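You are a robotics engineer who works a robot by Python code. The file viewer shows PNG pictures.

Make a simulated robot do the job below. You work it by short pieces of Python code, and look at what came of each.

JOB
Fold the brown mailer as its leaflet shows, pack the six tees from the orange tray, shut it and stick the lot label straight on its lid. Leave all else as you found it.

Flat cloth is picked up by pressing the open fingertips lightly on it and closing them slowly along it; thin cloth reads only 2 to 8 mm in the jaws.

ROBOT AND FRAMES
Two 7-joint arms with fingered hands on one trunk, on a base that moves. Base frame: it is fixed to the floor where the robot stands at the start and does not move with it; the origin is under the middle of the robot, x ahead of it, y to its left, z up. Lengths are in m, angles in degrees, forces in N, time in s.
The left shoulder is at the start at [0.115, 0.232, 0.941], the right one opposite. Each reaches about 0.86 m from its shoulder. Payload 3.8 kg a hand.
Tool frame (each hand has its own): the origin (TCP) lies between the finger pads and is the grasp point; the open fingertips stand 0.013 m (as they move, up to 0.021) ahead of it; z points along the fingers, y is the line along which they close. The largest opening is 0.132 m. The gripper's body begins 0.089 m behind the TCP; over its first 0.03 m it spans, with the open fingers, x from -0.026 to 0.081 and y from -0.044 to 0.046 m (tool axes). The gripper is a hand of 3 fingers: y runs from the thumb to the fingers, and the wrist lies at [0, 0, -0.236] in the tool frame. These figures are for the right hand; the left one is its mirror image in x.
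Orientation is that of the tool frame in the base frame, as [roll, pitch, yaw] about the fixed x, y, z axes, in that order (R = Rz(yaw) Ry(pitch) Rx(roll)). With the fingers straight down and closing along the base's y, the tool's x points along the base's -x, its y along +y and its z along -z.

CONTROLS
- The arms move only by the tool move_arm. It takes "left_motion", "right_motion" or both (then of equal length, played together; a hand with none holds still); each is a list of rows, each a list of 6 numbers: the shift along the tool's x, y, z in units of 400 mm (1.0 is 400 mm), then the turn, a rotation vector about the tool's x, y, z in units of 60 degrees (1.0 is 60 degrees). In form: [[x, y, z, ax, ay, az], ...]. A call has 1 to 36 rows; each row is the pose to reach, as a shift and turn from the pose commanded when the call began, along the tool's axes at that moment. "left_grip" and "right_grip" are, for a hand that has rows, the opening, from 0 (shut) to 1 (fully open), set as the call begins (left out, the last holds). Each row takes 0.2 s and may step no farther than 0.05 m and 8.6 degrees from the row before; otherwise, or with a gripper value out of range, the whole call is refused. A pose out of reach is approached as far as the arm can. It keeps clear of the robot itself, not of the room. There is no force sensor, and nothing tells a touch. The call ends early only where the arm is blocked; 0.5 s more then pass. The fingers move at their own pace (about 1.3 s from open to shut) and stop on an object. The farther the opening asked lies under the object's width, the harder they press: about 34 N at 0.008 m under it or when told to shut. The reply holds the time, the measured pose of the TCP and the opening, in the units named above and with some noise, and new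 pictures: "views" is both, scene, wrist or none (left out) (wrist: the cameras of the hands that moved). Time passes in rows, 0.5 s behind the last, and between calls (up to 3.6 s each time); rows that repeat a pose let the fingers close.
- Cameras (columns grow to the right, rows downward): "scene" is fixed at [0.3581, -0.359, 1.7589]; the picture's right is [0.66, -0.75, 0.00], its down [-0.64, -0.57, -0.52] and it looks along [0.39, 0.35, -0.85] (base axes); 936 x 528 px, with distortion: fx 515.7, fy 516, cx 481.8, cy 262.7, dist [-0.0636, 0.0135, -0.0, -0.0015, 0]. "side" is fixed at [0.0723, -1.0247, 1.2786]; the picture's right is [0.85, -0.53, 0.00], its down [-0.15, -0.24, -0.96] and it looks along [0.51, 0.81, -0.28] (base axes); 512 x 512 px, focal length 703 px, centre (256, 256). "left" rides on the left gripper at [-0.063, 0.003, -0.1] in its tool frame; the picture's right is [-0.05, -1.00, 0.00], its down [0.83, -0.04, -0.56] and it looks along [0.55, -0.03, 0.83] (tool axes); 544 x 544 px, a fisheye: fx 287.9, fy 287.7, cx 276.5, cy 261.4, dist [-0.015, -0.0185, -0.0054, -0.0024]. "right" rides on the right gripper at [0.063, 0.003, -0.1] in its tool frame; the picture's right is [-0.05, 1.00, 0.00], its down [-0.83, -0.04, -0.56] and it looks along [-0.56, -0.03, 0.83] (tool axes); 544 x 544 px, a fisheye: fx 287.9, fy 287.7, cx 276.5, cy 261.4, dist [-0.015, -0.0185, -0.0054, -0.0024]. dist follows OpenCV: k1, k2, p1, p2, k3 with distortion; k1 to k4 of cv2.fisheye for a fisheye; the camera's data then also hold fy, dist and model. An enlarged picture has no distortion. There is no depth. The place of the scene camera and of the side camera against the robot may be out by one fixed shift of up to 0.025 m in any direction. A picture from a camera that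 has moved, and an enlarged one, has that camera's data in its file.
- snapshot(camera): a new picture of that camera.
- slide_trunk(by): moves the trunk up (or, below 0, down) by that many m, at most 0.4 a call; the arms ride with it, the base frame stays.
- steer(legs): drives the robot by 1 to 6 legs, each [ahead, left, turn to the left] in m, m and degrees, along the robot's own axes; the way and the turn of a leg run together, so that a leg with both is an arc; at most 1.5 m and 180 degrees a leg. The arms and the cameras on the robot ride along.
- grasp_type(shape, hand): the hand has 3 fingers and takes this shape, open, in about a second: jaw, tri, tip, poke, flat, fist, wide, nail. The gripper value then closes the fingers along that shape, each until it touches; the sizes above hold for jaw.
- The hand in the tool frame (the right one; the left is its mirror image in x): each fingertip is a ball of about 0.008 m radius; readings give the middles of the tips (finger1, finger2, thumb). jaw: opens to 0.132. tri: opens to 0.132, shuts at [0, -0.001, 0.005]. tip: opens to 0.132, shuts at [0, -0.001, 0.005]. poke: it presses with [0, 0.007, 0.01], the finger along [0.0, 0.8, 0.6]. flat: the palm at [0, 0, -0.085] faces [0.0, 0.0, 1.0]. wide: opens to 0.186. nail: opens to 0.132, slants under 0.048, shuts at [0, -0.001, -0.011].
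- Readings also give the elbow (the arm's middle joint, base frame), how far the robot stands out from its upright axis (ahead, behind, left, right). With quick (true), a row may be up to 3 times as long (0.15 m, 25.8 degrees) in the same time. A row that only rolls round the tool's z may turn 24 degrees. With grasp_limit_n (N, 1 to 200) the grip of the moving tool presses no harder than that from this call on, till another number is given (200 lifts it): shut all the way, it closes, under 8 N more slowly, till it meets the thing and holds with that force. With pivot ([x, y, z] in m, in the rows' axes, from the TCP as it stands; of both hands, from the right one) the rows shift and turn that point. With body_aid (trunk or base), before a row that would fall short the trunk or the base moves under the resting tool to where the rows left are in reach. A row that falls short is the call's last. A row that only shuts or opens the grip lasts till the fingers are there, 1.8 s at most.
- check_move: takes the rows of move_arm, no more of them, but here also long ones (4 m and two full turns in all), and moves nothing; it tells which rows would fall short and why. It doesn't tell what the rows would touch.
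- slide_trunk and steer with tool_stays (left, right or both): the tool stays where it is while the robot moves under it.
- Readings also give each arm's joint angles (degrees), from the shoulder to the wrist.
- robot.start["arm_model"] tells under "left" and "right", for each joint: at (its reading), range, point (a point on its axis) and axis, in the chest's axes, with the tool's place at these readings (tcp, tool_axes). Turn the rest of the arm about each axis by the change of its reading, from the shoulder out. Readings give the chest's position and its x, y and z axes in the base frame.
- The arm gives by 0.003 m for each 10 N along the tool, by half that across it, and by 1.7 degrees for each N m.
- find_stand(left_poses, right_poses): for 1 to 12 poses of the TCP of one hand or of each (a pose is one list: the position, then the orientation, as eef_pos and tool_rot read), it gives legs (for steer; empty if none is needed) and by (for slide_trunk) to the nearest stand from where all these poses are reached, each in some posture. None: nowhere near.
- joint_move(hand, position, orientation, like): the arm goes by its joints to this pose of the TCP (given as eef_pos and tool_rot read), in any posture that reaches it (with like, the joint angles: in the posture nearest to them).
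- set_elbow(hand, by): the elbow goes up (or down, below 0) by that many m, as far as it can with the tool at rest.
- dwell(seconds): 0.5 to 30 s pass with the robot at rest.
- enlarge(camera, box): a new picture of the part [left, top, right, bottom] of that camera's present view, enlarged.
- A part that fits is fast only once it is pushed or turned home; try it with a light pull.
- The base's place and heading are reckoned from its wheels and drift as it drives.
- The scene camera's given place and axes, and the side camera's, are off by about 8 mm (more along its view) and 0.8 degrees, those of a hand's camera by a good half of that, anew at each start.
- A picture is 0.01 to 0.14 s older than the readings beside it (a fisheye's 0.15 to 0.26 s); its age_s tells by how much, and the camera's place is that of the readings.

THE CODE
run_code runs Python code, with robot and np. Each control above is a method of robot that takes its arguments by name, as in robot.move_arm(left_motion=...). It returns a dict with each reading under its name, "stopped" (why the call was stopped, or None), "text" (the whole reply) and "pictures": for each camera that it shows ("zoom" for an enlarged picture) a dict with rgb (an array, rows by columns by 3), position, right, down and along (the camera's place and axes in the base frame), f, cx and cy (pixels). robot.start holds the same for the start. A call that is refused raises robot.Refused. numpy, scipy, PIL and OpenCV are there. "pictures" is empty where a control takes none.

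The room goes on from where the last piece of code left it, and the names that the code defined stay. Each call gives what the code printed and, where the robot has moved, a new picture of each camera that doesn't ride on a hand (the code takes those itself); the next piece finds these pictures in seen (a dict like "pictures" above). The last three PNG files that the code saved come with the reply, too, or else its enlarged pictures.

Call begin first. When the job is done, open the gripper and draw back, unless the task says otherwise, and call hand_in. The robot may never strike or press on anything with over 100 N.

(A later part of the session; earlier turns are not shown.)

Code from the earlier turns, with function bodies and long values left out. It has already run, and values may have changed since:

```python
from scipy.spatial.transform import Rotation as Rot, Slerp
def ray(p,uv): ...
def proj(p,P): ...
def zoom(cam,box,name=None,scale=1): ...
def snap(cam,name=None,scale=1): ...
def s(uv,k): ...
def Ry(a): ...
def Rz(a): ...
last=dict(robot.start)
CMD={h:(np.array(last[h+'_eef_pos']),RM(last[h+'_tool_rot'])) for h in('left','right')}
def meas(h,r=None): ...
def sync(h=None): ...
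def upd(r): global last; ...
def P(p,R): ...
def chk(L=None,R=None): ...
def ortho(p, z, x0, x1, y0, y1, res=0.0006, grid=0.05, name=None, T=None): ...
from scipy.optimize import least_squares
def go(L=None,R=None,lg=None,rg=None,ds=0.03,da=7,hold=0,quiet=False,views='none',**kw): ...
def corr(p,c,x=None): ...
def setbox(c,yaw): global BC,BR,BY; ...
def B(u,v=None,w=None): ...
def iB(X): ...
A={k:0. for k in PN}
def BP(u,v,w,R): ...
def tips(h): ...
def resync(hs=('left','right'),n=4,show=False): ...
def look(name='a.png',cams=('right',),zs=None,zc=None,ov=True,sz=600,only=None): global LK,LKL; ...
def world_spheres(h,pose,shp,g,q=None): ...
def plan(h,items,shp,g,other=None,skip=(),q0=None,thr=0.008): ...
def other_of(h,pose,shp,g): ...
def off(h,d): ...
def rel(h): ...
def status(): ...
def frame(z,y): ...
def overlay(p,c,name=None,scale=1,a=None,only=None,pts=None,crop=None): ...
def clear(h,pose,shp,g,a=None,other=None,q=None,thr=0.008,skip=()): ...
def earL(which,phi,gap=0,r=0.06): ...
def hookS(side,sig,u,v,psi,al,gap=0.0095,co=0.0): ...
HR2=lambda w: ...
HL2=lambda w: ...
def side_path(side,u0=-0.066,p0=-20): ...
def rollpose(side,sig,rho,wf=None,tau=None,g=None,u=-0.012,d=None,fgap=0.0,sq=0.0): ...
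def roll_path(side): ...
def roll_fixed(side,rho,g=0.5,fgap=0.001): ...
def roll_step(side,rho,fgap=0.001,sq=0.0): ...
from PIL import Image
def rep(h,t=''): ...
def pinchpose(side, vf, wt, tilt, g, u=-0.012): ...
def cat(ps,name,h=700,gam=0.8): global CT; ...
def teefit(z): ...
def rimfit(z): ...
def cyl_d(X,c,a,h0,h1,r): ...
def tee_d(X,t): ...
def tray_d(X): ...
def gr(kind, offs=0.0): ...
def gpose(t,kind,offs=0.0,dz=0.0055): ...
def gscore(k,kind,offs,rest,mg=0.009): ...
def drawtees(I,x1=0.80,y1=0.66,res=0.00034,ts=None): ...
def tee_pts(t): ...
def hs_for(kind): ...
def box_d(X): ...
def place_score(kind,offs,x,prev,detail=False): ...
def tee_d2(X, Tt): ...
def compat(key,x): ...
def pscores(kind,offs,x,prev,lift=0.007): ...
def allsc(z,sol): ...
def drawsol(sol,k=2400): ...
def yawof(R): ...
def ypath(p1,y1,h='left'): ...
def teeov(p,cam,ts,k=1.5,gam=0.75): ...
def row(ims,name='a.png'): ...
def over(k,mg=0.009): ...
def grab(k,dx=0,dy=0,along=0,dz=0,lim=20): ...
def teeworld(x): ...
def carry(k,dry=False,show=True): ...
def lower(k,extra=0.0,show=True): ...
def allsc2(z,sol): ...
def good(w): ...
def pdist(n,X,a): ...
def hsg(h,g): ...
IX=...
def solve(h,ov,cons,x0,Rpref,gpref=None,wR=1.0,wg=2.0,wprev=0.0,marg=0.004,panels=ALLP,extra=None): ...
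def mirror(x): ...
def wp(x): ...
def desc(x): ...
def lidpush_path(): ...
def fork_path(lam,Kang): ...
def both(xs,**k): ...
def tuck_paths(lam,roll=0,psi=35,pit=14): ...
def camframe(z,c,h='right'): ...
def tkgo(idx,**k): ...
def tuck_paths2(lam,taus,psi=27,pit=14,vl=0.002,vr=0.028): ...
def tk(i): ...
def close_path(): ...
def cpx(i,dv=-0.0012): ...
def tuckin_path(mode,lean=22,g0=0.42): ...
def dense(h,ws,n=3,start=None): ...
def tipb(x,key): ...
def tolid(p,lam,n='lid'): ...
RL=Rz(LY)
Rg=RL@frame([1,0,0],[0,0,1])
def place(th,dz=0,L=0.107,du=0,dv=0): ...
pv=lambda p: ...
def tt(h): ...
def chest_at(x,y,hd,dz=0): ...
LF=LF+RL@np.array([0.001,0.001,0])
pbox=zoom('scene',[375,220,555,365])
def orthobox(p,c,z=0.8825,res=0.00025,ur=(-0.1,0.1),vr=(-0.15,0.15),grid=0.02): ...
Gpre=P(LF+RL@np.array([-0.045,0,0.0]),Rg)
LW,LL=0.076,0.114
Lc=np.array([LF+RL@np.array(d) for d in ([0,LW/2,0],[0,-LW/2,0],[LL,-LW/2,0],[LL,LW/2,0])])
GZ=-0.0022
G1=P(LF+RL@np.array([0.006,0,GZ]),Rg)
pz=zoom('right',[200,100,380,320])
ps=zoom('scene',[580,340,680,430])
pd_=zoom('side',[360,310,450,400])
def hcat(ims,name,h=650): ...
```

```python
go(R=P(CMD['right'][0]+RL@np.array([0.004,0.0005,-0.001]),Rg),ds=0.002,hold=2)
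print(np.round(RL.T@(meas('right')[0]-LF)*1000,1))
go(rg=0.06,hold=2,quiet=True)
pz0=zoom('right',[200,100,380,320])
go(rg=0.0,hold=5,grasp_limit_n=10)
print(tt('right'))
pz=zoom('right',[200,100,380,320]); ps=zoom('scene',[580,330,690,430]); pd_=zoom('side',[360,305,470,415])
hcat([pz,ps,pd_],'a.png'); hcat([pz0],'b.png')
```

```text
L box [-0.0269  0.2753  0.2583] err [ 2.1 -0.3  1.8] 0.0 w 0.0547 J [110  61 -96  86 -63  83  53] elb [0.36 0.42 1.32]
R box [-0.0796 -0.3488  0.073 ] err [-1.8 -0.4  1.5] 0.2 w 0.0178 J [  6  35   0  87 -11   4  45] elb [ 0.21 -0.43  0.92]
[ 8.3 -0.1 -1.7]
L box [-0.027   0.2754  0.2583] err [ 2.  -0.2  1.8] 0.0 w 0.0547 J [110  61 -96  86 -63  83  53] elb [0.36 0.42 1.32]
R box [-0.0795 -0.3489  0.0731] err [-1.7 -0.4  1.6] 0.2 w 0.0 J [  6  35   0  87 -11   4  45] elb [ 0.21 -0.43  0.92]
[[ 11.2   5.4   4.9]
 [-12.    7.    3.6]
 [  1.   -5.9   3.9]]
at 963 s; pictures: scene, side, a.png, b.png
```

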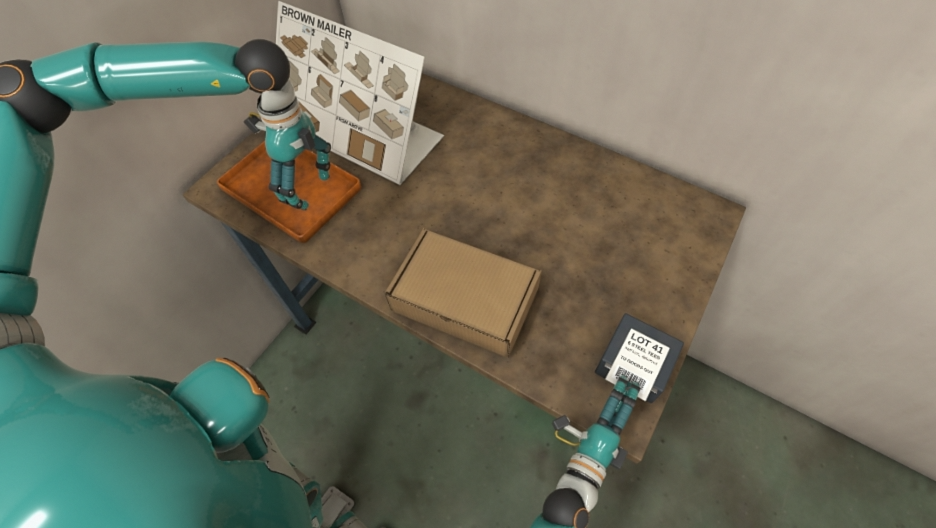

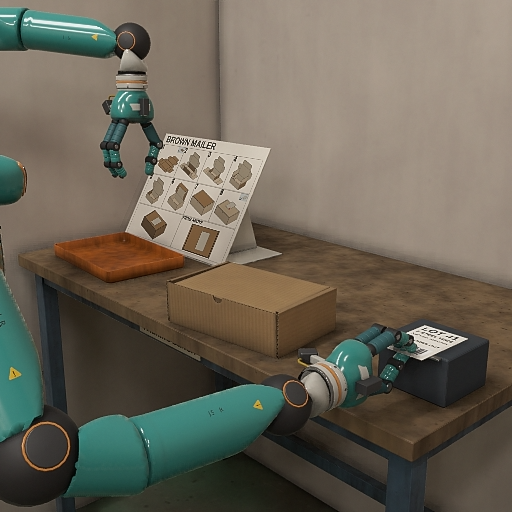

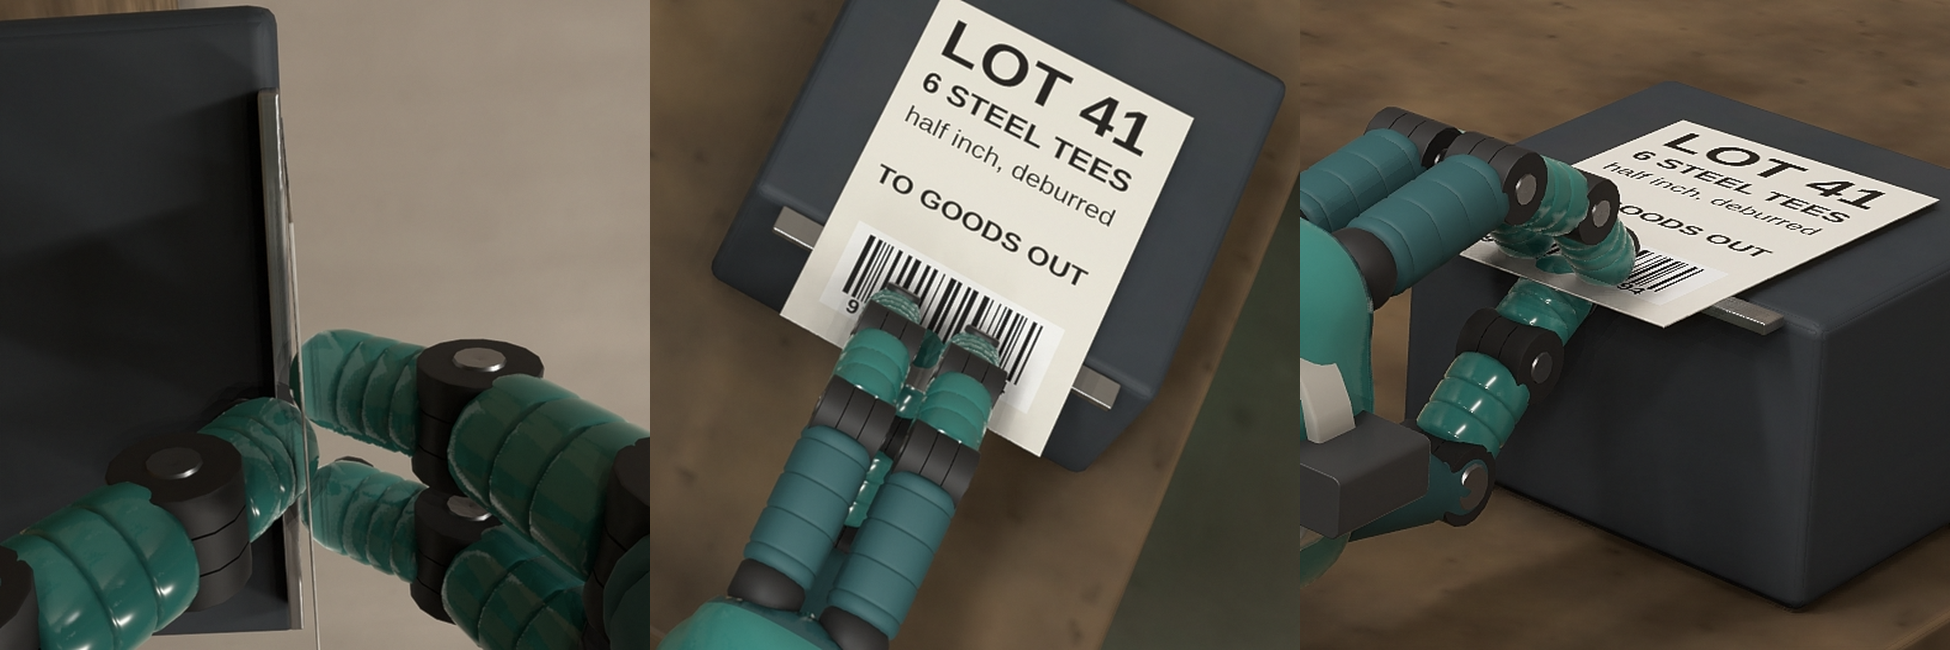

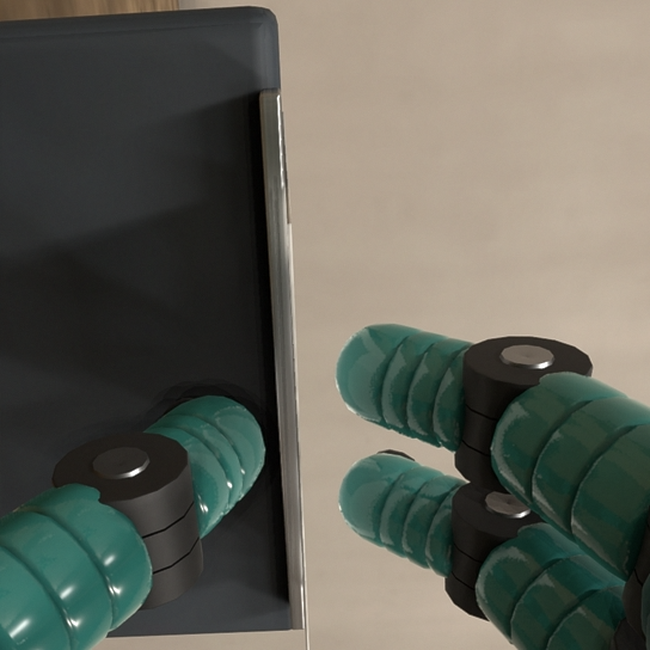

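```python
go(R=P(CMD['right'][0]+RL@np.array([-0.006,0,0.008]),Rg),ds=0.002,quiet=True)
go(R=P(CMD['right'][0]+RL@np.array([-0.012,0,0.022]),Rg),ds=0.004,hold=2)
print(tt('right'))
pz=zoom('right',[170,60,420,340]); ps=zoom('scene',[580,325,695,435]); pd_=zoom('side',[360,290,480,410])
hcat([pz,ps,pd_],'a.png')
```

```text
L box [-0.0269  0.2753  0.2583] err [ 2.1 -0.3  1.8] 0.0 w 0.0547 J [110  61 -96  86 -63  83  53] elb [0.37 0.42 1.32]
R box [-0.0987 -0.3452  0.1012] err [-3.   0.8 -0.3] 0.2 w 0.0 J [ 2 38  0 96 -9  0 47] elb [ 0.19 -0.45  0.93]
[[ 11.2   5.4   4.9]
 [-12.    7.    3.6]
 [  1.   -5.9   3.9]]
at 966 s; pictures: scene, side, a.png
```

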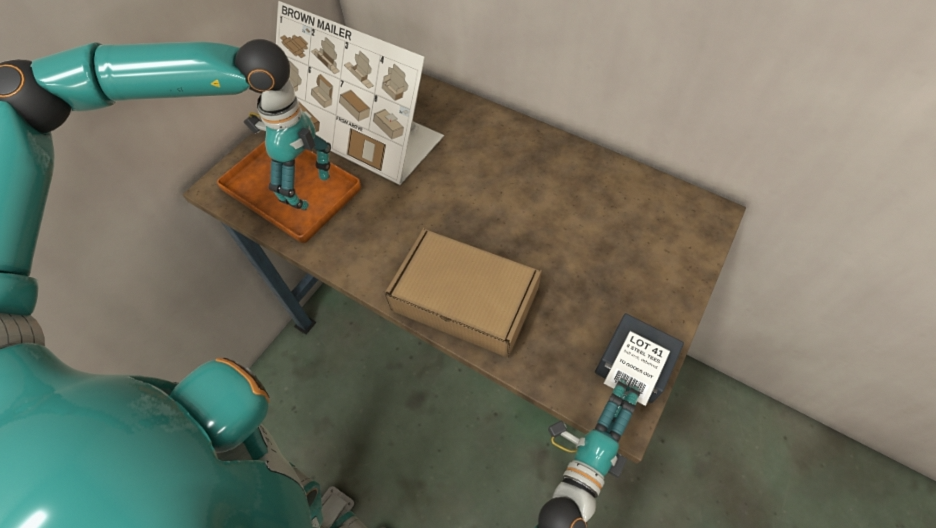

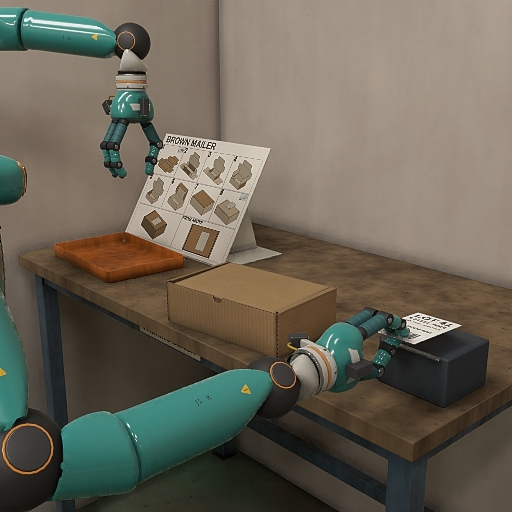

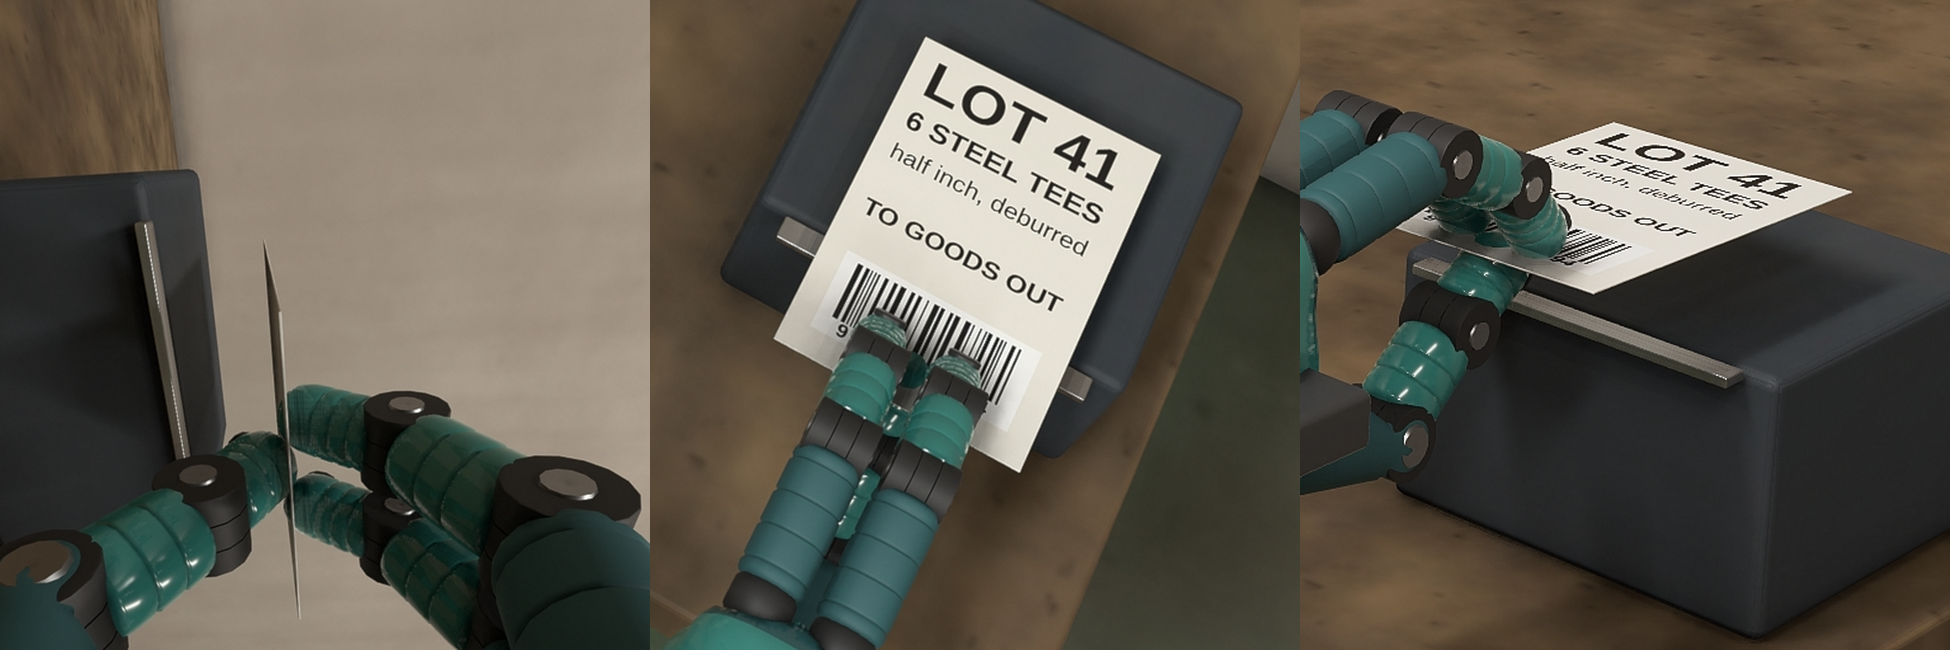

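```python
def place(th,dz=0,L=0.106,du=-0.0035,dv=-0.0013,yaw=0):
    t=np.radians(th); R=frame([np.cos(t),0,-np.sin(t)],[np.sin(t),0,np.cos(t)])
    return BP(0.057+du-L*np.cos(t),-0.020+dv,0.079+dz+L*np.sin(t),Rz(yaw)@R)
w1=P(CMD['right'][0]+np.array([-0.01,0.02,0.07]),Rg)
pth=[w1,place(20,0.06),place(20,0.035)]
r=chk(R=dense('right',pth,3))
plan('right',[(p,{}) for p in dense('right',pth,3)],'jaw',0.02,thr=0.02)
if 'every row is in reach' in r['text']:
    go(R=pth,ds=0.02,da=4,hold=2)
    resync(('right',),3); print(tt('right'))
    pz=zoom('right',[170,60,420,340]); ps=zoom('scene',[410,220,550,350]); pd_=zoom('side',[190,200,340,350])
    hcat([pz,ps,pd_],'a.png')
```

```text
every row is in reach
right fingertips at the last pose, as now bent (base frame): [[0.674, -0.035, 0.959], [0.681, -0.058, 0.96], [0.673, -0.048, 0.948]]
{} [  2  40   0 100  -8  -4  48]  m43 ['DISP/th2 29']
{} [  1  43   0 105  -7  -9  49]  m38 []
{} [  1  45   0 109  -5 -13  50]  m34 []
{} [  7  44 -11 120  -5 -33  47]  m22 []
{} [ 17  36 -21 125  -4 -52  42]  m17 []
{} [ 28  26 -31 124  -6 -68  40]  m19 []
{} [ 28  26 -31 123  -7 -67  41]  m19 []
{} [ 27  26 -32 122  -8 -66  41]  m20 []
{} [ 26  26 -32 122  -9 -64  42]  m21 []
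L box [-0.0267  0.2756  0.2569] err [2.3 0.  0.4] 0.0 w 0.0547 J [111  61 -95  87 -63  83  53] elb [0.37 0.42 1.32]
R box [-0.0487 -0.0224  0.1522] err [-2.6 -1.1  1.9] 0.2 w 0.0 J [ 26  26 -32 123  -8 -65  42] elb [ 0.31 -0.35  0.91]
resync right [-2.2 -2.   2.1] 0.10
[[ 11.2   5.4   4.9]
 [-12.    7.5   5.5]
 [  1.   -5.9   3.9]]
at 973 s; pictures: scene, side, a.png
```

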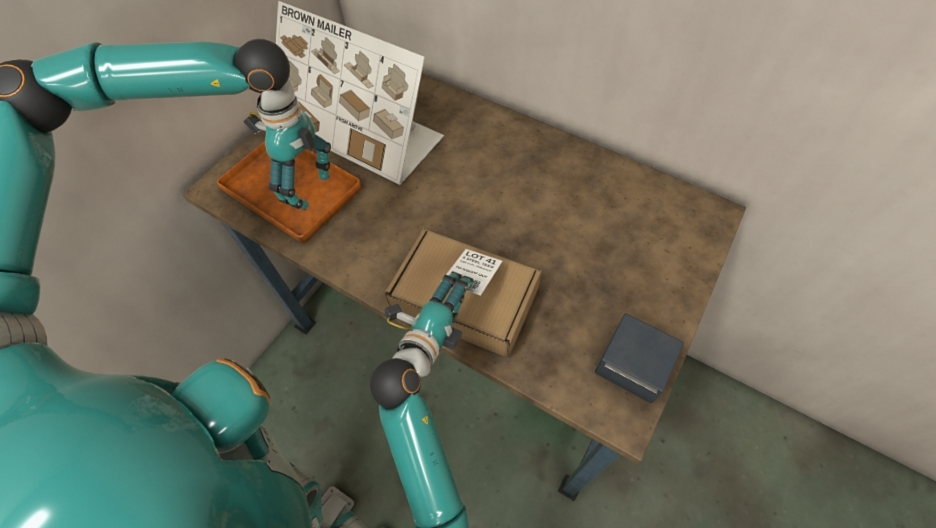

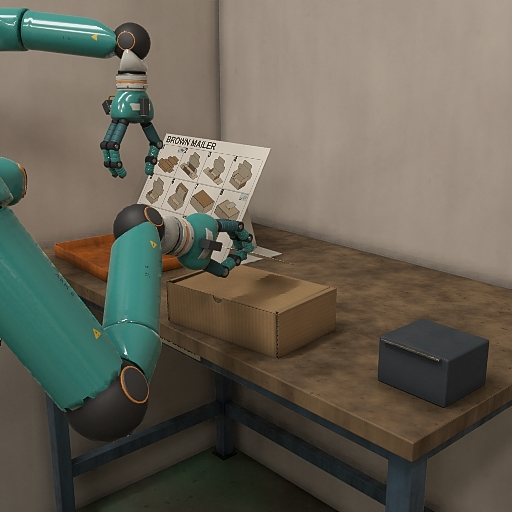

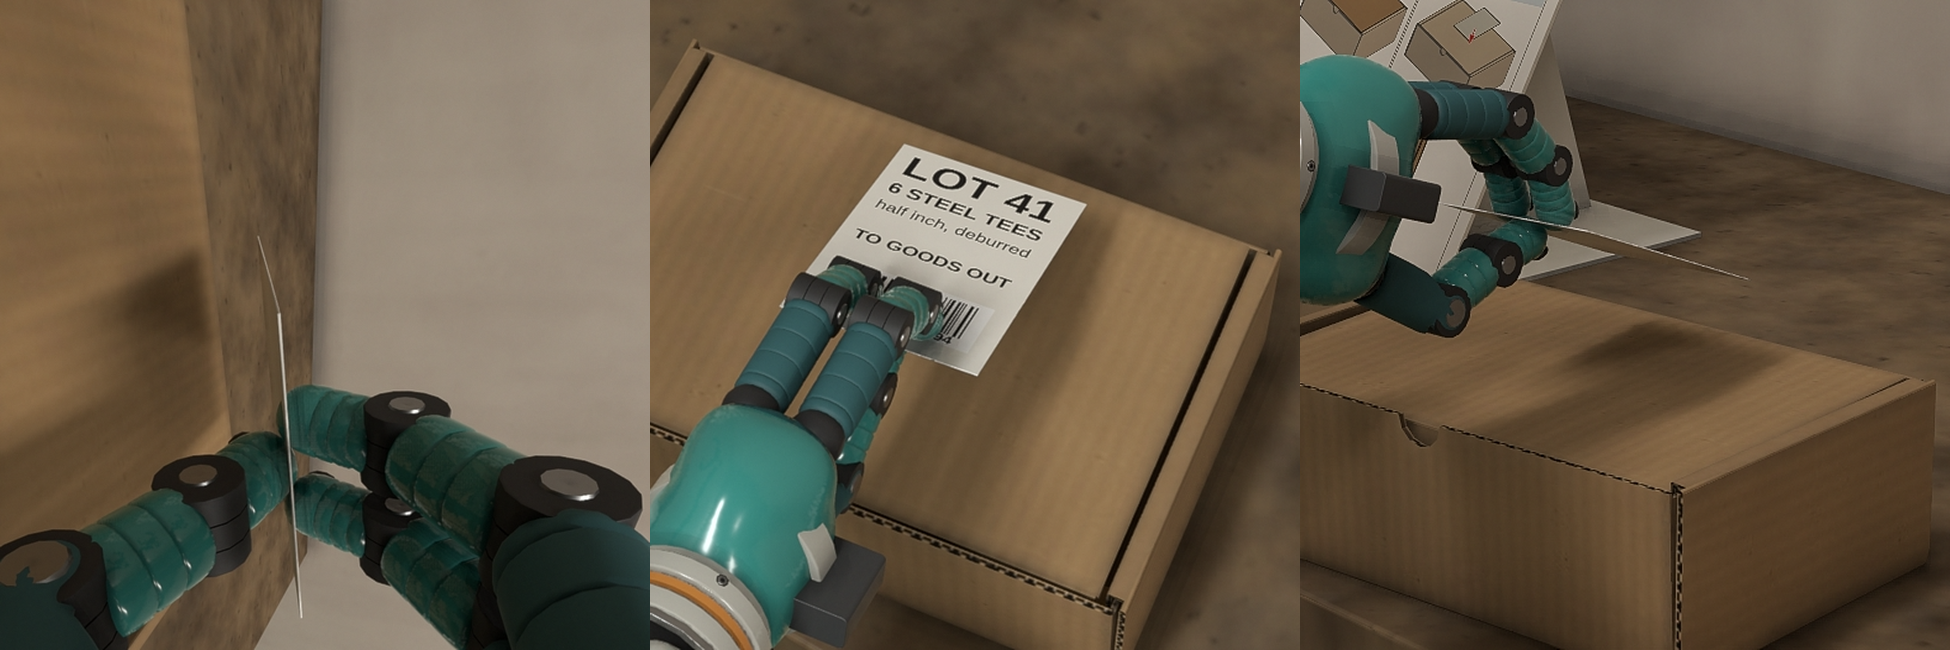

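```python
LC={'FL':(-LL/2,LW/2,0),'FR':(-LL/2,-LW/2,0),'BR':(LL/2,-LW/2,0),'BL':(LL/2,LW/2,0)}
def hp(ims,cams,u,v,h=650):
    x=0
    for p,c in zip(ims,cams):
        H_,W_=p['rgb'].shape[:2]; k=h/H_; w=int(W_*k); x0=(w-h)//2 if w>h*1.2 else 0; w=h if w>h*1.2 else w
        if x<=u<x+w: return corr(p,c),s((u-x+x0,v),k)
        x+=w
def fitlab(obs,x0=(0,-0.02,0.13,0,20,0)):
    def rs(x):
        R=Rot.from_euler('xyz',x[3:],degrees=True).as_matrix(); r=[]
        for (q,uv),n in obs:
            X=B(R@np.array(LC[n])+x[:3]); o,d=ray(q,uv); e1=np.cross(d,q['down']); e1/=np.linalg.norm(e1); r+=[1000*(X-o)@e1,1000*(X-o)@np.cross(d,e1)]
        return np.array(r)
    so=least_squares(rs,np.array(x0,float),x_scale=[.001]*3+[1]*3); x=so.x; R=Rot.from_euler('xyz',x[3:],degrees=True).as_matrix()
    print('label c',np.round(x[:3],4),'rpy',np.round(x[3:],2),'res',np.round(so.fun,1)); print({n:np.round(R@np.array(LC[n])+x[:3],4).tolist() for n in LC})
    return x[:3],R
ims=[pz,ps,pd_]; cams=['right','scene','side']; h_=lambda u,v:hp(ims,cams,u,v)
ob=[(h_(258,235),'BL'),(h_(279,314),'FL'),(h_(301,617),'FR'),(h_(905,144),'BL'),(h_(1087,204),'BR'),(h_(978,376),'FR'),(h_(780,305),'FL'),(h_(1446,204),'FL'),(h_(1748,280),'BR')]
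lc,lR=fitlab(ob); fitlab(ob[3:]); fitlab(ob[:7])
print(iB(meas('right')[0]))
```

```text
label c [-0.0029 -0.0214  0.1342] rpy [-1.54 22.64  0.46] res [-1.2 -0.8 -0.7 -0.5 -0.7  1.3  0.2  0.1  0.1  0.1 -0.7  0.4 -0.7 -0.3  3.1 -1.  -0.6 -1.4]
{'FL': [-0.0562, 0.0162, 0.1552], 'FR': [-0.0548, -0.0598, 0.1571], 'BR': [0.0504, -0.0589, 0.1132], 'BL': [0.049, 0.017, 0.1114]}
label c [-0.0032 -0.0218  0.1354] rpy [-1.24 22.67  0.43] res [-0.1  0.5 -0.3  0.1 -0.9  0.4 -0.9  0.1  3.   0.1 -0.7 -0.7]
{'FL': [-0.0564, 0.0158, 0.1566], 'FR': [-0.0552, -0.0602, 0.1581], 'BR': [0.05, -0.0594, 0.1142], 'BL': [0.0488, 0.0166, 0.1126]}
label c [-0.0033 -0.0211  0.1339] rpy [-1.71 22.6   0.23] res [-0.7 -0.8 -0.1 -0.1 -0.2  1.3  0.3 -0.3  0.3 -0.4 -0.   0.  -0.2 -0.6]
{'FL': [-0.0565, 0.0167, 0.1547], 'FR': [-0.0553, -0.0593, 0.1568], 'BR': [0.0499, -0.0589, 0.113], 'BL': [0.0487, 0.0171, 0.1109]}
[-0.0488 -0.0226  0.1524]
at 973 s; pictures: none, as the robot has not moved
```

```python
def settool(lc,lR):
    global LT
    p,R=CMD['right']; LT=(R.T@(B(lc)-p),R.T@BR@lR)
settool(lc,lR); print(np.round(LT[0],4),np.round(Rot.from_matrix(LT[1]).as_euler('xyz',degrees=True),1))
FE=np.array([0.0535,-0.0213,0.080])
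def lay(th,gap):
    R=Ry(th); c=FE+np.array([0,0,gap])-R@np.array([LL/2,0,0]); Rh=BR@R@LT[1].T
    return P(B(c)-Rh@LT[0],Rh)
for th in (24,26,28):
    for g in (0.02,0.09): print(th,g,clear('right',lay(th,0),'jaw',g,A,None,None,0.015))
def pinpose(u,w,g=0.3,lean=20,v=-0.0213,cam=1):
    S=hsg('left',g); th=S[IX['thtip'],:3][0]; F=S[IX['ftip'],:3]
    R0=camframe([np.sin(np.radians(lean)),0,-np.cos(np.radians(lean))],[cam,0,0],'left')
    f=F[(F@R0.T)[:,0].argmin()]; d=R0@(f-th); tgt=np.array([0,np.sign(d[1]),0.])
    Rr=Rot.align_vectors([tgt],[d/np.linalg.norm(d)])[0].as_matrix(); R=Rr@R0
    p=np.array([u,v,w])-R@((f+th)/2)
    return BP(*p,R),np.round(np.vstack([th,F])@R.T+p,4)
for cam in (1,-1):
  for lean in (18,25):
    ps_,tp=pinpose(0.050,0.09,lean=lean,cam=cam); print(cam,lean,tp.tolist())
    plan('left',[(ps_,{})],'jaw',0.3,other=other_of('right',lay(26,0),'jaw',0.02),thr=0.004)
    W,N=world_spheres('left',ps_,'jaw',0.3); Xl=(iB(W[:,:3])-(FE-Ry(26)@np.array([LL/2,0,0])))@Ry(26)
    d=np.linalg.norm(np.maximum(np.abs(Xl)-[LL/2,LW/2,0],0),axis=1)-W[:,3]; o=np.argsort(d)[:5]; print('   label',[(N[i],round(d[i]*1000,1)) for i in o])
```

```text
[ 0.0011 -0.0013  0.0493] [ -8.9 -87.3 -82.9]
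24 0.02 ['F/th1 10', 'lid/th1 12', 'tuck/th1 12']
24 0.09 ['F/th1 9', 'lid/th1 10', 'tuck/th1 11']
26 0.02 ['F/th1 14']
26 0.09 ['F/th1 13', 'lid/th1 14']
28 0.02 []
28 0.09 []
1 18 [[0.05, -0.0484, 0.09], [0.05, 0.0058, 0.09], [0.0723, 0.0004, 0.0972]]
{} [ 99  -8 -90  11 -91  69 -50] FAIL e0.005 a2 m7 ['lid/f+tip 3', 'OTHER blk/f-1 22']
   label [('thtip', np.float64(-0.5)), ('f+tip', np.float64(-0.5)), ('th2', np.float64(2.7)), ('f+2', np.float64(3.0)), ('th2', np.float64(5.0))]
1 25 [[0.05, -0.0484, 0.09], [0.05, 0.0058, 0.09], [0.0712, 0.0004, 0.0998]]
{} [ 99  -1 -92  29 -99  67 -35]  m20 ['lid/f+tip 3', 'OTHER blk/f-1 7']
   label [('thtip', np.float64(-0.5)), ('f+tip', np.float64(-0.5)), ('th2', np.float64(2.3)), ('f+2', np.float64(2.8)), ('th2', np.float64(4.1))]
-1 18 [[0.05, 0.0058, 0.09], [0.0723, -0.043, 0.0972], [0.05, -0.0484, 0.09]]
{} [ 98  -7 -88  11 -92  68 155] FAIL e0.002 a1 m8 ['lid/f-tip 3', 'OTHER cam/f-1 -14']
   label [('f-tip', np.float64(-0.5)), ('thtip', np.float64(-0.5)), ('th2', np.float64(2.7)), ('f-2', np.float64(3.0)), ('th2', np.float64(5.0))]
-1 25 [[0.05, 0.0058, 0.09], [0.0712, -0.043, 0.0998], [0.05, -0.0484, 0.09]]
{} [  94    2  -77   35 -116   71  171]  m0 ['lid/f-tip 3', 'OTHER cam/f-1 -25']
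   label [('thtip', np.float64(-0.5)), ('f-tip', np.float64(-0.5)), ('th2', np.float64(2.3)), ('f-2', np.float64(2.8)), ('th2', np.float64(4.1))]
at 973 s; pictures: none, as the robot has not moved
```

```python
go(R=lay(25,0.03),ds=0.01,da=2,quiet=True)
r=upd(robot.steer(legs=[[0.02,0,-8]],tool_stays='right')); print(r['stopped'],last['robot x, y, heading'])
sync('left'); resync(); status(); print(tt('right'))
for lean in (8,12,16):
    ps_,tp=pinpose(0.050,0.09,lean=lean); print(lean,tp.tolist())
    plan('left',[(ps_,{})],'jaw',0.3,other=other_of('right',lay(25,0),'jaw',0.02),thr=0.004)
```

```text
None [0.1534, -0.0058, -2.4]
resync left [0. 0. 0.] 0.00
resync right [-1.6 -3.3 -0.5] 0.46
L box [0.001  0.1933 0.2586] err [-0. -0.  0.] 0.0 w 0.0547 J [111  61 -95  87 -63  83  53] elb [0.45 0.38 1.32]
R box [-0.0458 -0.0248  0.1535] err [ 0.  0. -0.] 0.1 w 0.0 J [ 32  20 -37 119  -6 -67  40] elb [ 0.31 -0.33  0.91]
[[ 11.2   5.4   4.9]
 [-12.    7.5   5.5]
 [  1.   -5.9   3.9]]
8 [[0.05, -0.0484, 0.09], [0.05, 0.0058, 0.09], [0.0732, 0.0004, 0.0932]]
{} [ 97  10 -89  30 -85  77 -43]  m27 ['lid/f+tip 3', 'OTHER blk/f-2 43']
12 [[0.05, -0.0484, 0.09], [0.05, 0.0058, 0.09], [0.0729, 0.0004, 0.0948]]
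{} [ 97  14 -90  40 -89  74 -35]  m35 ['lid/f+tip 3', 'OTHER blk/f-1 36']
16 [[0.05, -0.0484, 0.09], [0.05, 0.0058, 0.09], [0.0725, 0.0004, 0.0964]]
{} [ 98  16 -92  48 -93  72 -29]  m38 ['lid/f+tip 3', 'OTHER blk/f-1 28']
at 978 s; pictures: scene, side
```

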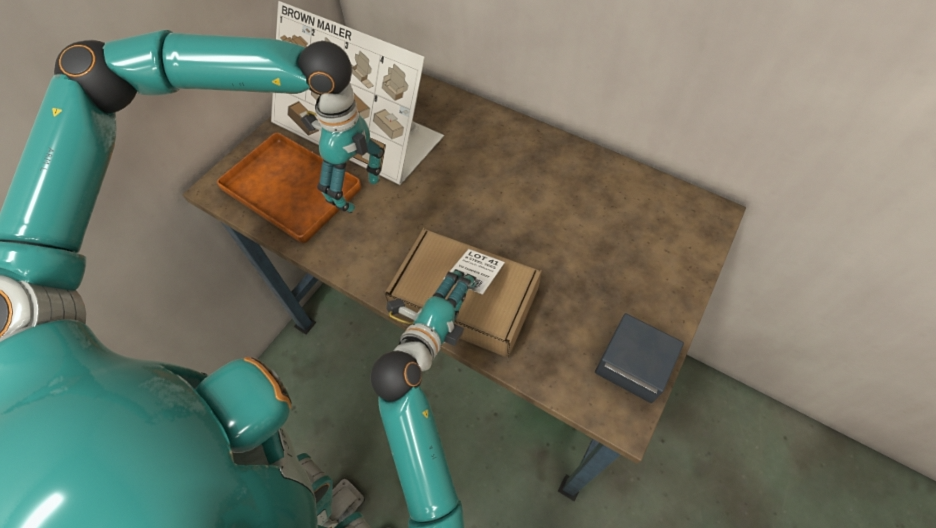

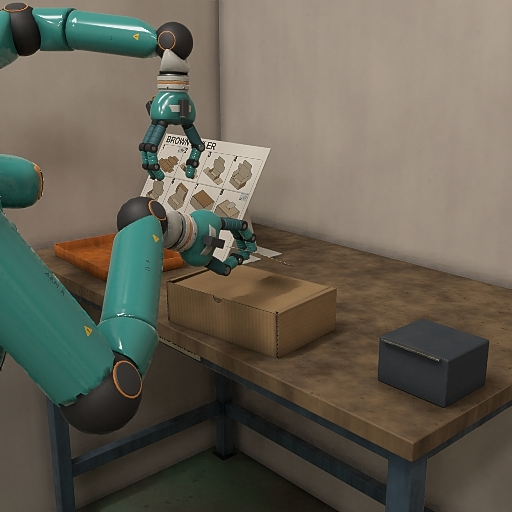

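```python
go(R=lay(25,0.012),ds=0.005,da=2,quiet=True)
PIN=pinpose(0.050,0.09,lean=13)[0]
pl=[P(B(0.04,0.13,0.22),PIN[1]),P(PIN[0]+BR@np.array([0.01,0.0,0.07]),PIN[1])]
plan('left',[(p,{}) for p in dense('left',pl,3)],'jaw',0.3,other=other_of('right',CMD['right'],'jaw',0.02),thr=0.02)
r=chk(L=dense('left',pl,3))
if 'every row is in reach' in r['text']:
    go(L=pl,lg=0.3,ds=0.02,hold=1); resync()
    pz=zoom('right',[170,60,420,340]); ps=zoom('scene',[410,220,550,350]); pd_=zoom('side',[190,200,340,350]); plf=snap('left')
    hcat([pz,ps,pd_],'a.png'); hcat([plf],'b.png',1088)
```

```text
{} [110  55 -94  84 -70  84  27]  m29 []
{} [109  52 -93  85 -77  82   1]  m31 []
{} [107  51 -92  87 -85  78 -25]  m35 []
{} [106  41 -92  76 -85  78 -26]  m36 []
{} [105  30 -92  62 -85  77 -30]  m36 []
{} [104  16 -91  40 -85  78 -37]  m35 []
every row is in reach
left fingertips at the last pose, as now bent (base frame): [[0.788, 0.021, 0.97], [0.765, 0.02, 0.965], [0.783, -0.052, 0.964]]
L box [ 0.0661 -0.0217  0.1665] err [ 1.1 -0.1  0.7] 0.5 w 0.0407 J [104  16 -91  41 -85  78 -37] elb [0.5  0.16 1.23]
R box [-0.0429 -0.0211  0.1369] err [0.4 1.  0.8] 0.3 w 0.0 J [ 31  20 -38 117  -6 -64  40] elb [ 0.31 -0.33  0.91]
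resync left [1.3 0.1 0.8] 0.51
resync right [0.1 0.7 0.6] 0.30
at 986 s; pictures: scene, side, a.png, b.png
```

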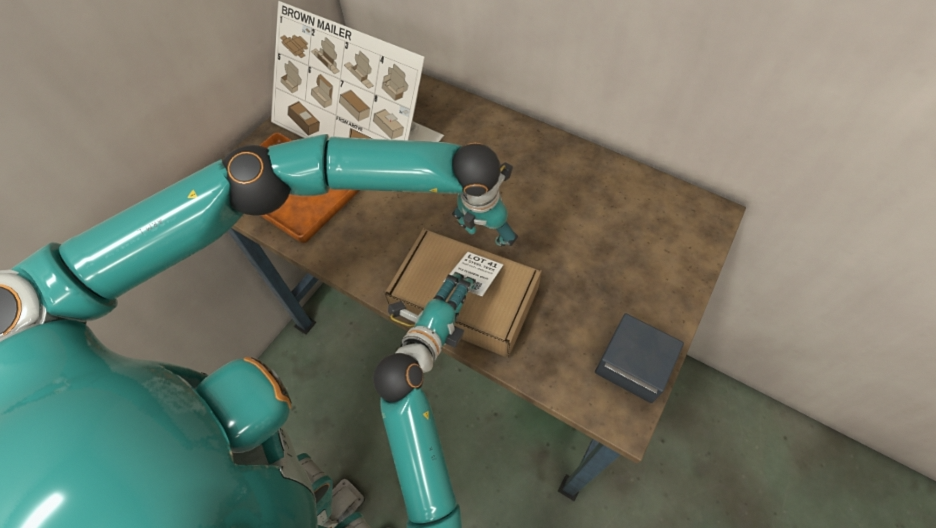

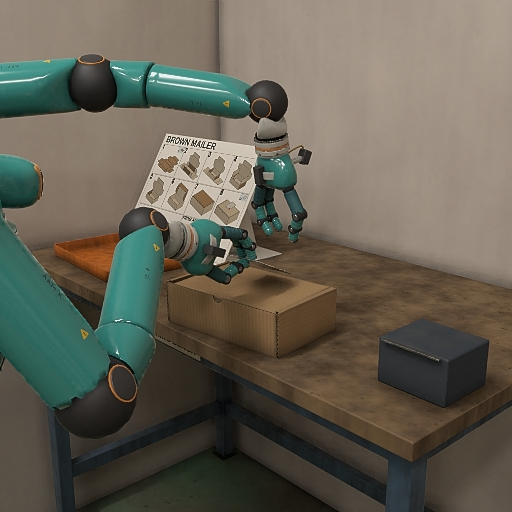

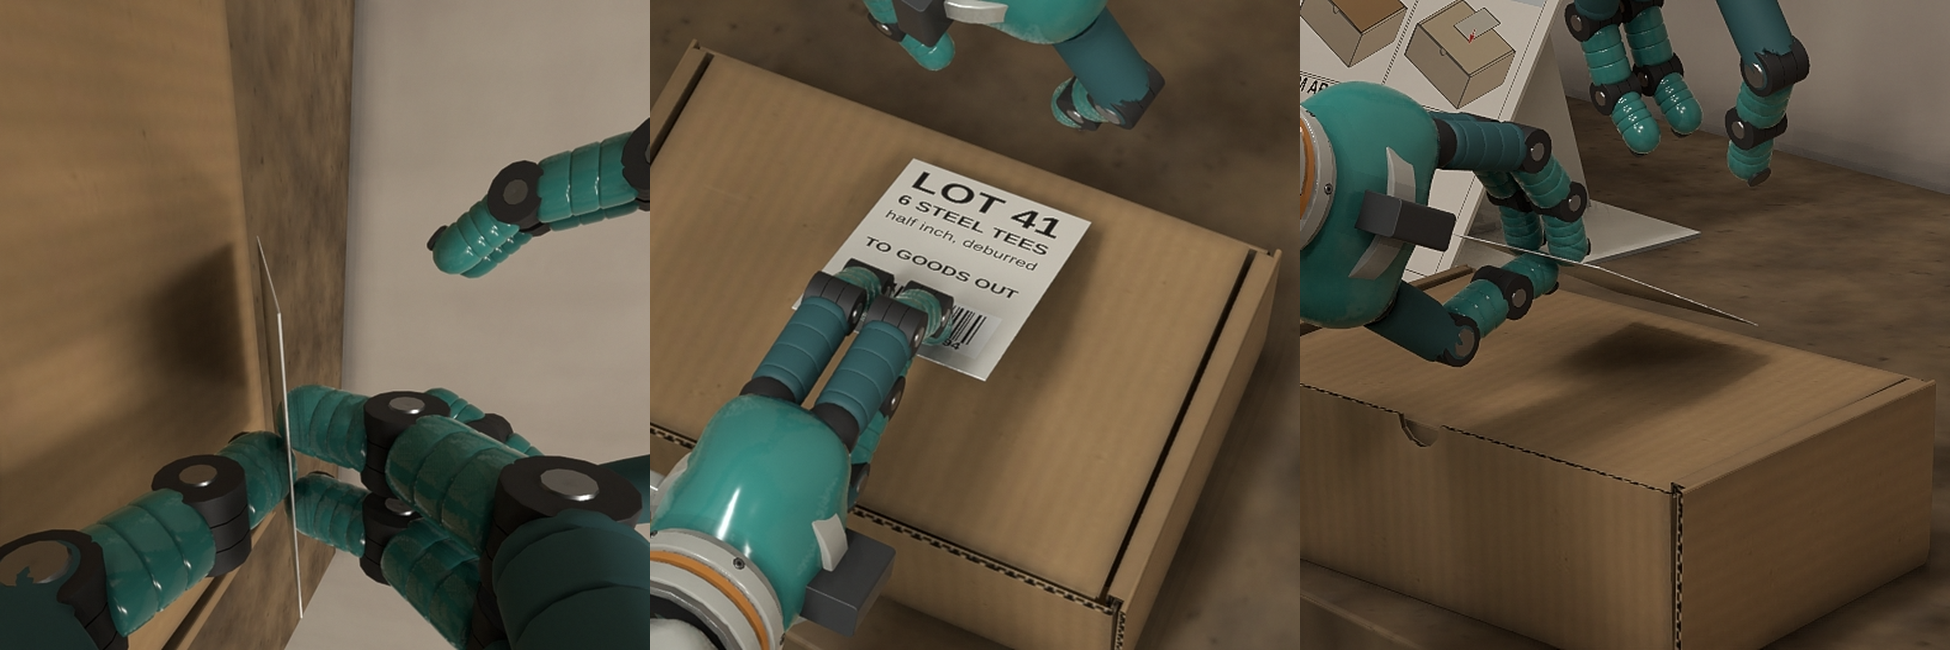

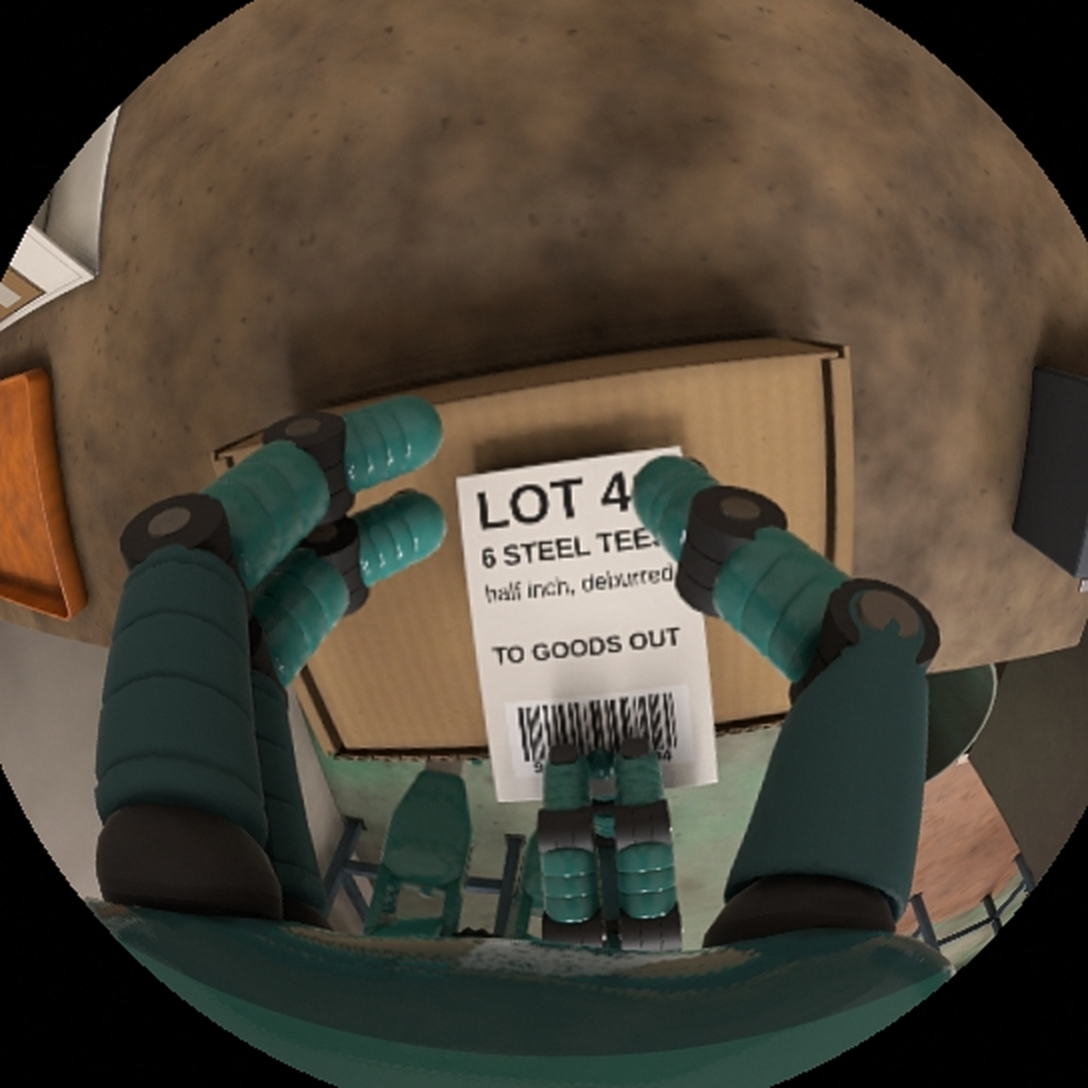

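```python
ims=[pz,ps,pd_]; l_=lambda u,v:(corr(plf,'left'),s((u,v),2))
obR=[(h_(258,235),'BL'),(h_(279,314),'FL'),(h_(301,617),'FR')]
obS=[(h_(913,159),'BL'),(h_(1091,222),'BR'),(h_(986,381),'FR'),(h_(791,309),'FL'),(h_(1455,234),'FL'),(h_(1758,325),'BR'),(h_(1596,267),'FR')]
obL=[(l_(456,478),'BL'),(l_(681,446),'BR'),(l_(718,782),'FR'),(l_(498,802),'FL')]
print('fixed'); lc,lR=fitlab(obS)
print('left'); fitlab(obL,x0=np.r_[lc,0,25,0]); print('fixed+right'); fitlab(obS+obR); print('all'); fitlab(obS+obR+obL)
hcat([orthobox(plf,'left',res=0.0003)],'b.png',667)
orthobox(plf,'left',res=0.0003).save('b.png')
print(np.round(iB(tips('left')),4)); 
hcat([overlay(pd_,'side',only=[],pts=tips('left')),overlay(ps,'scene',only=[],pts=tips('left')),overlay(pz,'right',only=[],pts=tips('left'))],'a.png')
```

```text
fixed
label c [ 0.0026 -0.0221  0.1185] rpy [-0.64 25.14 -0.14] res [-0.3  0.1 -0.4 -0.1 -0.4  0.3 -0.8  0.4  1.7 -0.1  0.5  0.  -0.2 -0.3]
{'FL': [-0.0491, 0.0161, 0.1423], 'FR': [-0.0489, -0.0599, 0.143], 'BR': [0.0543, -0.0602, 0.0946], 'BL': [0.0541, 0.0158, 0.0939]}
left
label c [ 0.0028 -0.0222  0.1199] rpy [-0.05 24.89 -0.15] res [-0.  0.  0. -0.  0. -0. -0. -0.]
{'FL': [-0.0488, 0.016, 0.1438], 'FR': [-0.049, -0.06, 0.1439], 'BR': [0.0544, -0.0603, 0.0959], 'BL': [0.0546, 0.0157, 0.0958]}
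fixed+right
label c [ 0.0026 -0.0219  0.1179] rpy [-0.73 25.07 -0.06] res [-0.1 -0.2 -0.2 -0.1 -0.3  0.2 -0.7  0.1  1.8 -0.8  0.7 -0.4 -0.2 -0.8 -0.8 -0.7 -0.5 -0.3 -1.1  1.2]
{'FL': [-0.0492, 0.0162, 0.1416], 'FR': [-0.0489, -0.0598, 0.1424], 'BR': [0.0544, -0.0599, 0.0941], 'BL': [0.0541, 0.0161, 0.0933]}
all
label c [ 0.0023 -0.022   0.1182] rpy [-0.69 25.08 -0.07] res [-0.  -0.3 -0.1 -0.3 -0.2  0.  -0.6 -0.   2.  -0.5  0.8 -0.1 -0.  -0.6 -1.1 -0.8 -0.8 -0.4 -1.3  0.8 -0.4 -0.2  0.5 -0.1  0.4  0.6 -0.3  0.9]
{'FL': [-0.0495, 0.0161, 0.142], 'FR': [-0.0492, -0.0599, 0.1428], 'BR': [0.054, -0.06, 0.0945], 'BL': [0.0538, 0.016, 0.0936]}
[[ 0.0842  0.0021  0.1663]
 [ 0.0622  0.0075  0.1607]
 [ 0.0607 -0.0507  0.1608]]
at 986 s; pictures: b.png, a.png
```

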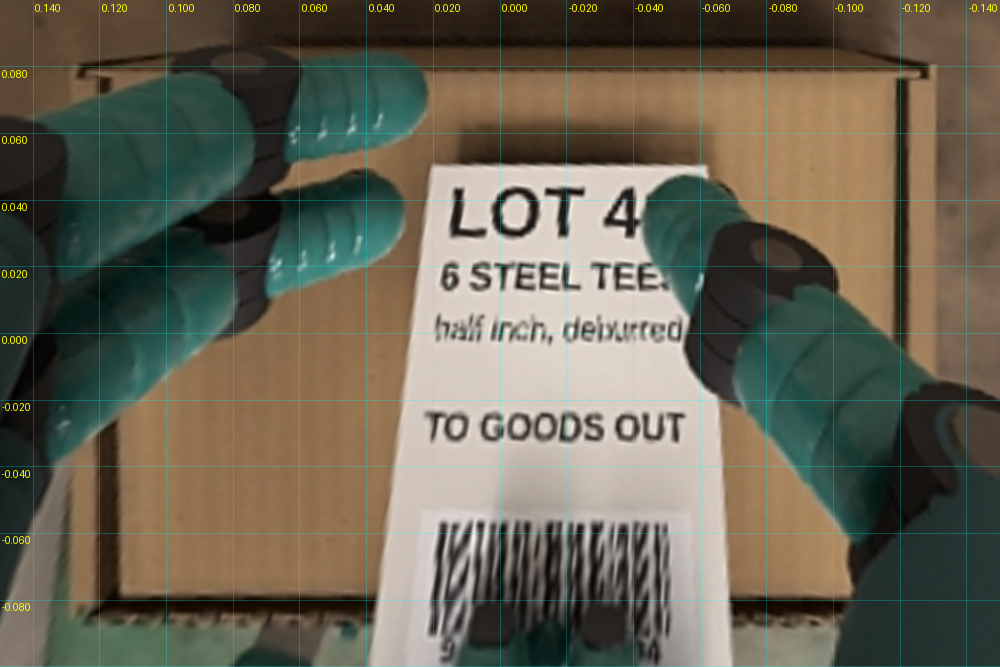

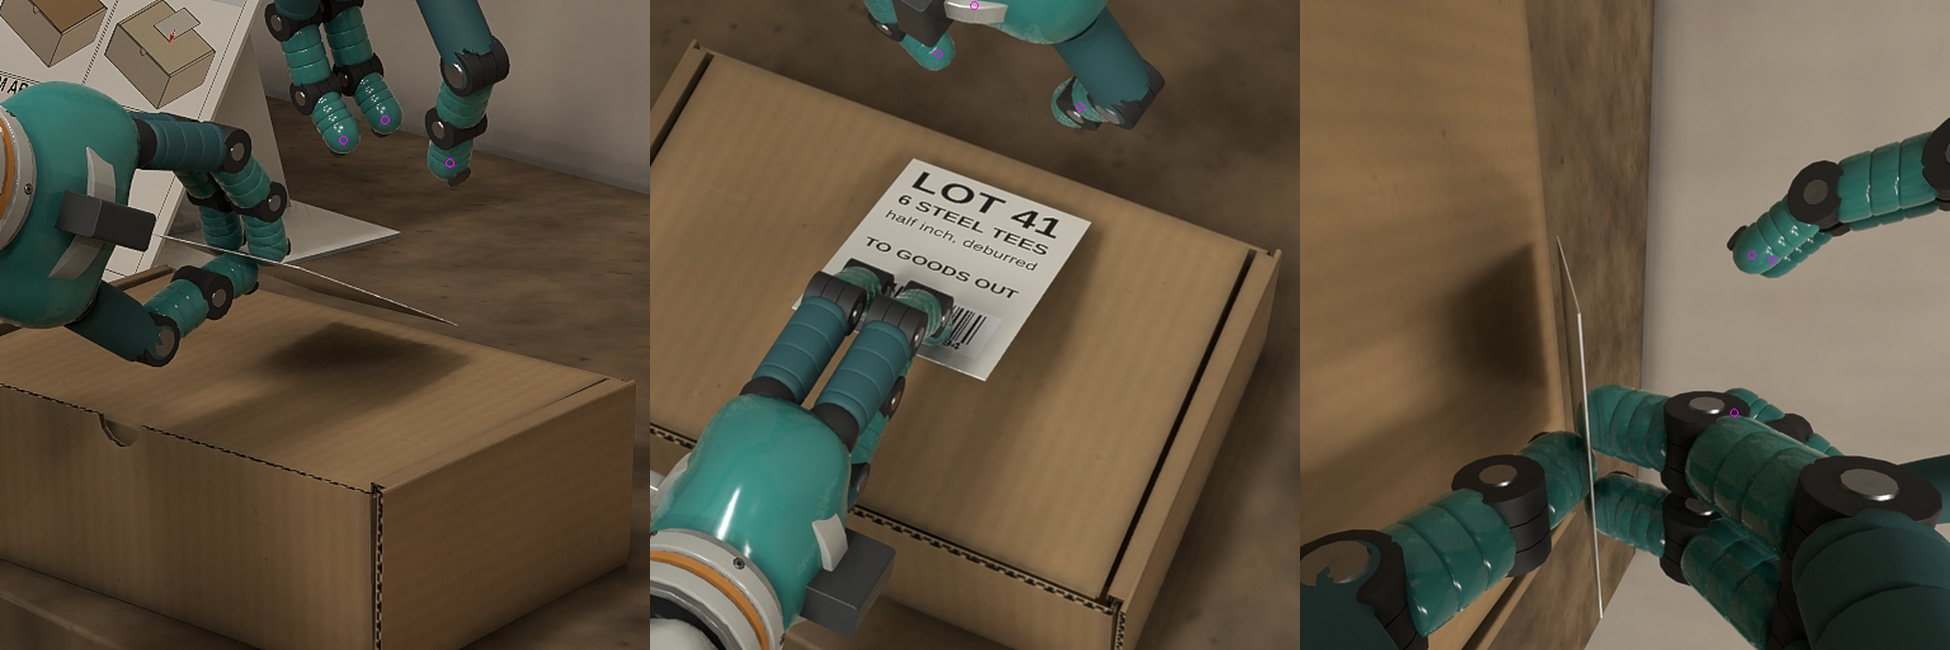

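```python
T=[]
def blz():
    p=zoom('right',[245,140,305,220]); T.append(p); return p
blz()
go(R=off('right',[0,0.0006,-0.011]),ds=0.003,hold=1,quiet=True); blz(); print(np.round(iB(meas('right')[0]),4))
for i in range(2):
    go(R=off('right',[0,0,-0.002]),ds=0.001,hold=1,quiet=True); blz(); print(np.round(iB(meas('right')[0]),4))
hcat(T,'a.png',480)
pd_=zoom('side',[235,245,315,315]); ps=zoom('scene',[445,235,525,310]); hcat([pd_,ps],'b.png',800)
```

```text
[-0.0412 -0.0198  0.1252]
[-0.0424 -0.0199  0.1246]
[-0.043  -0.02    0.1228]
at 989 s; pictures: scene, side, a.png, b.png
```

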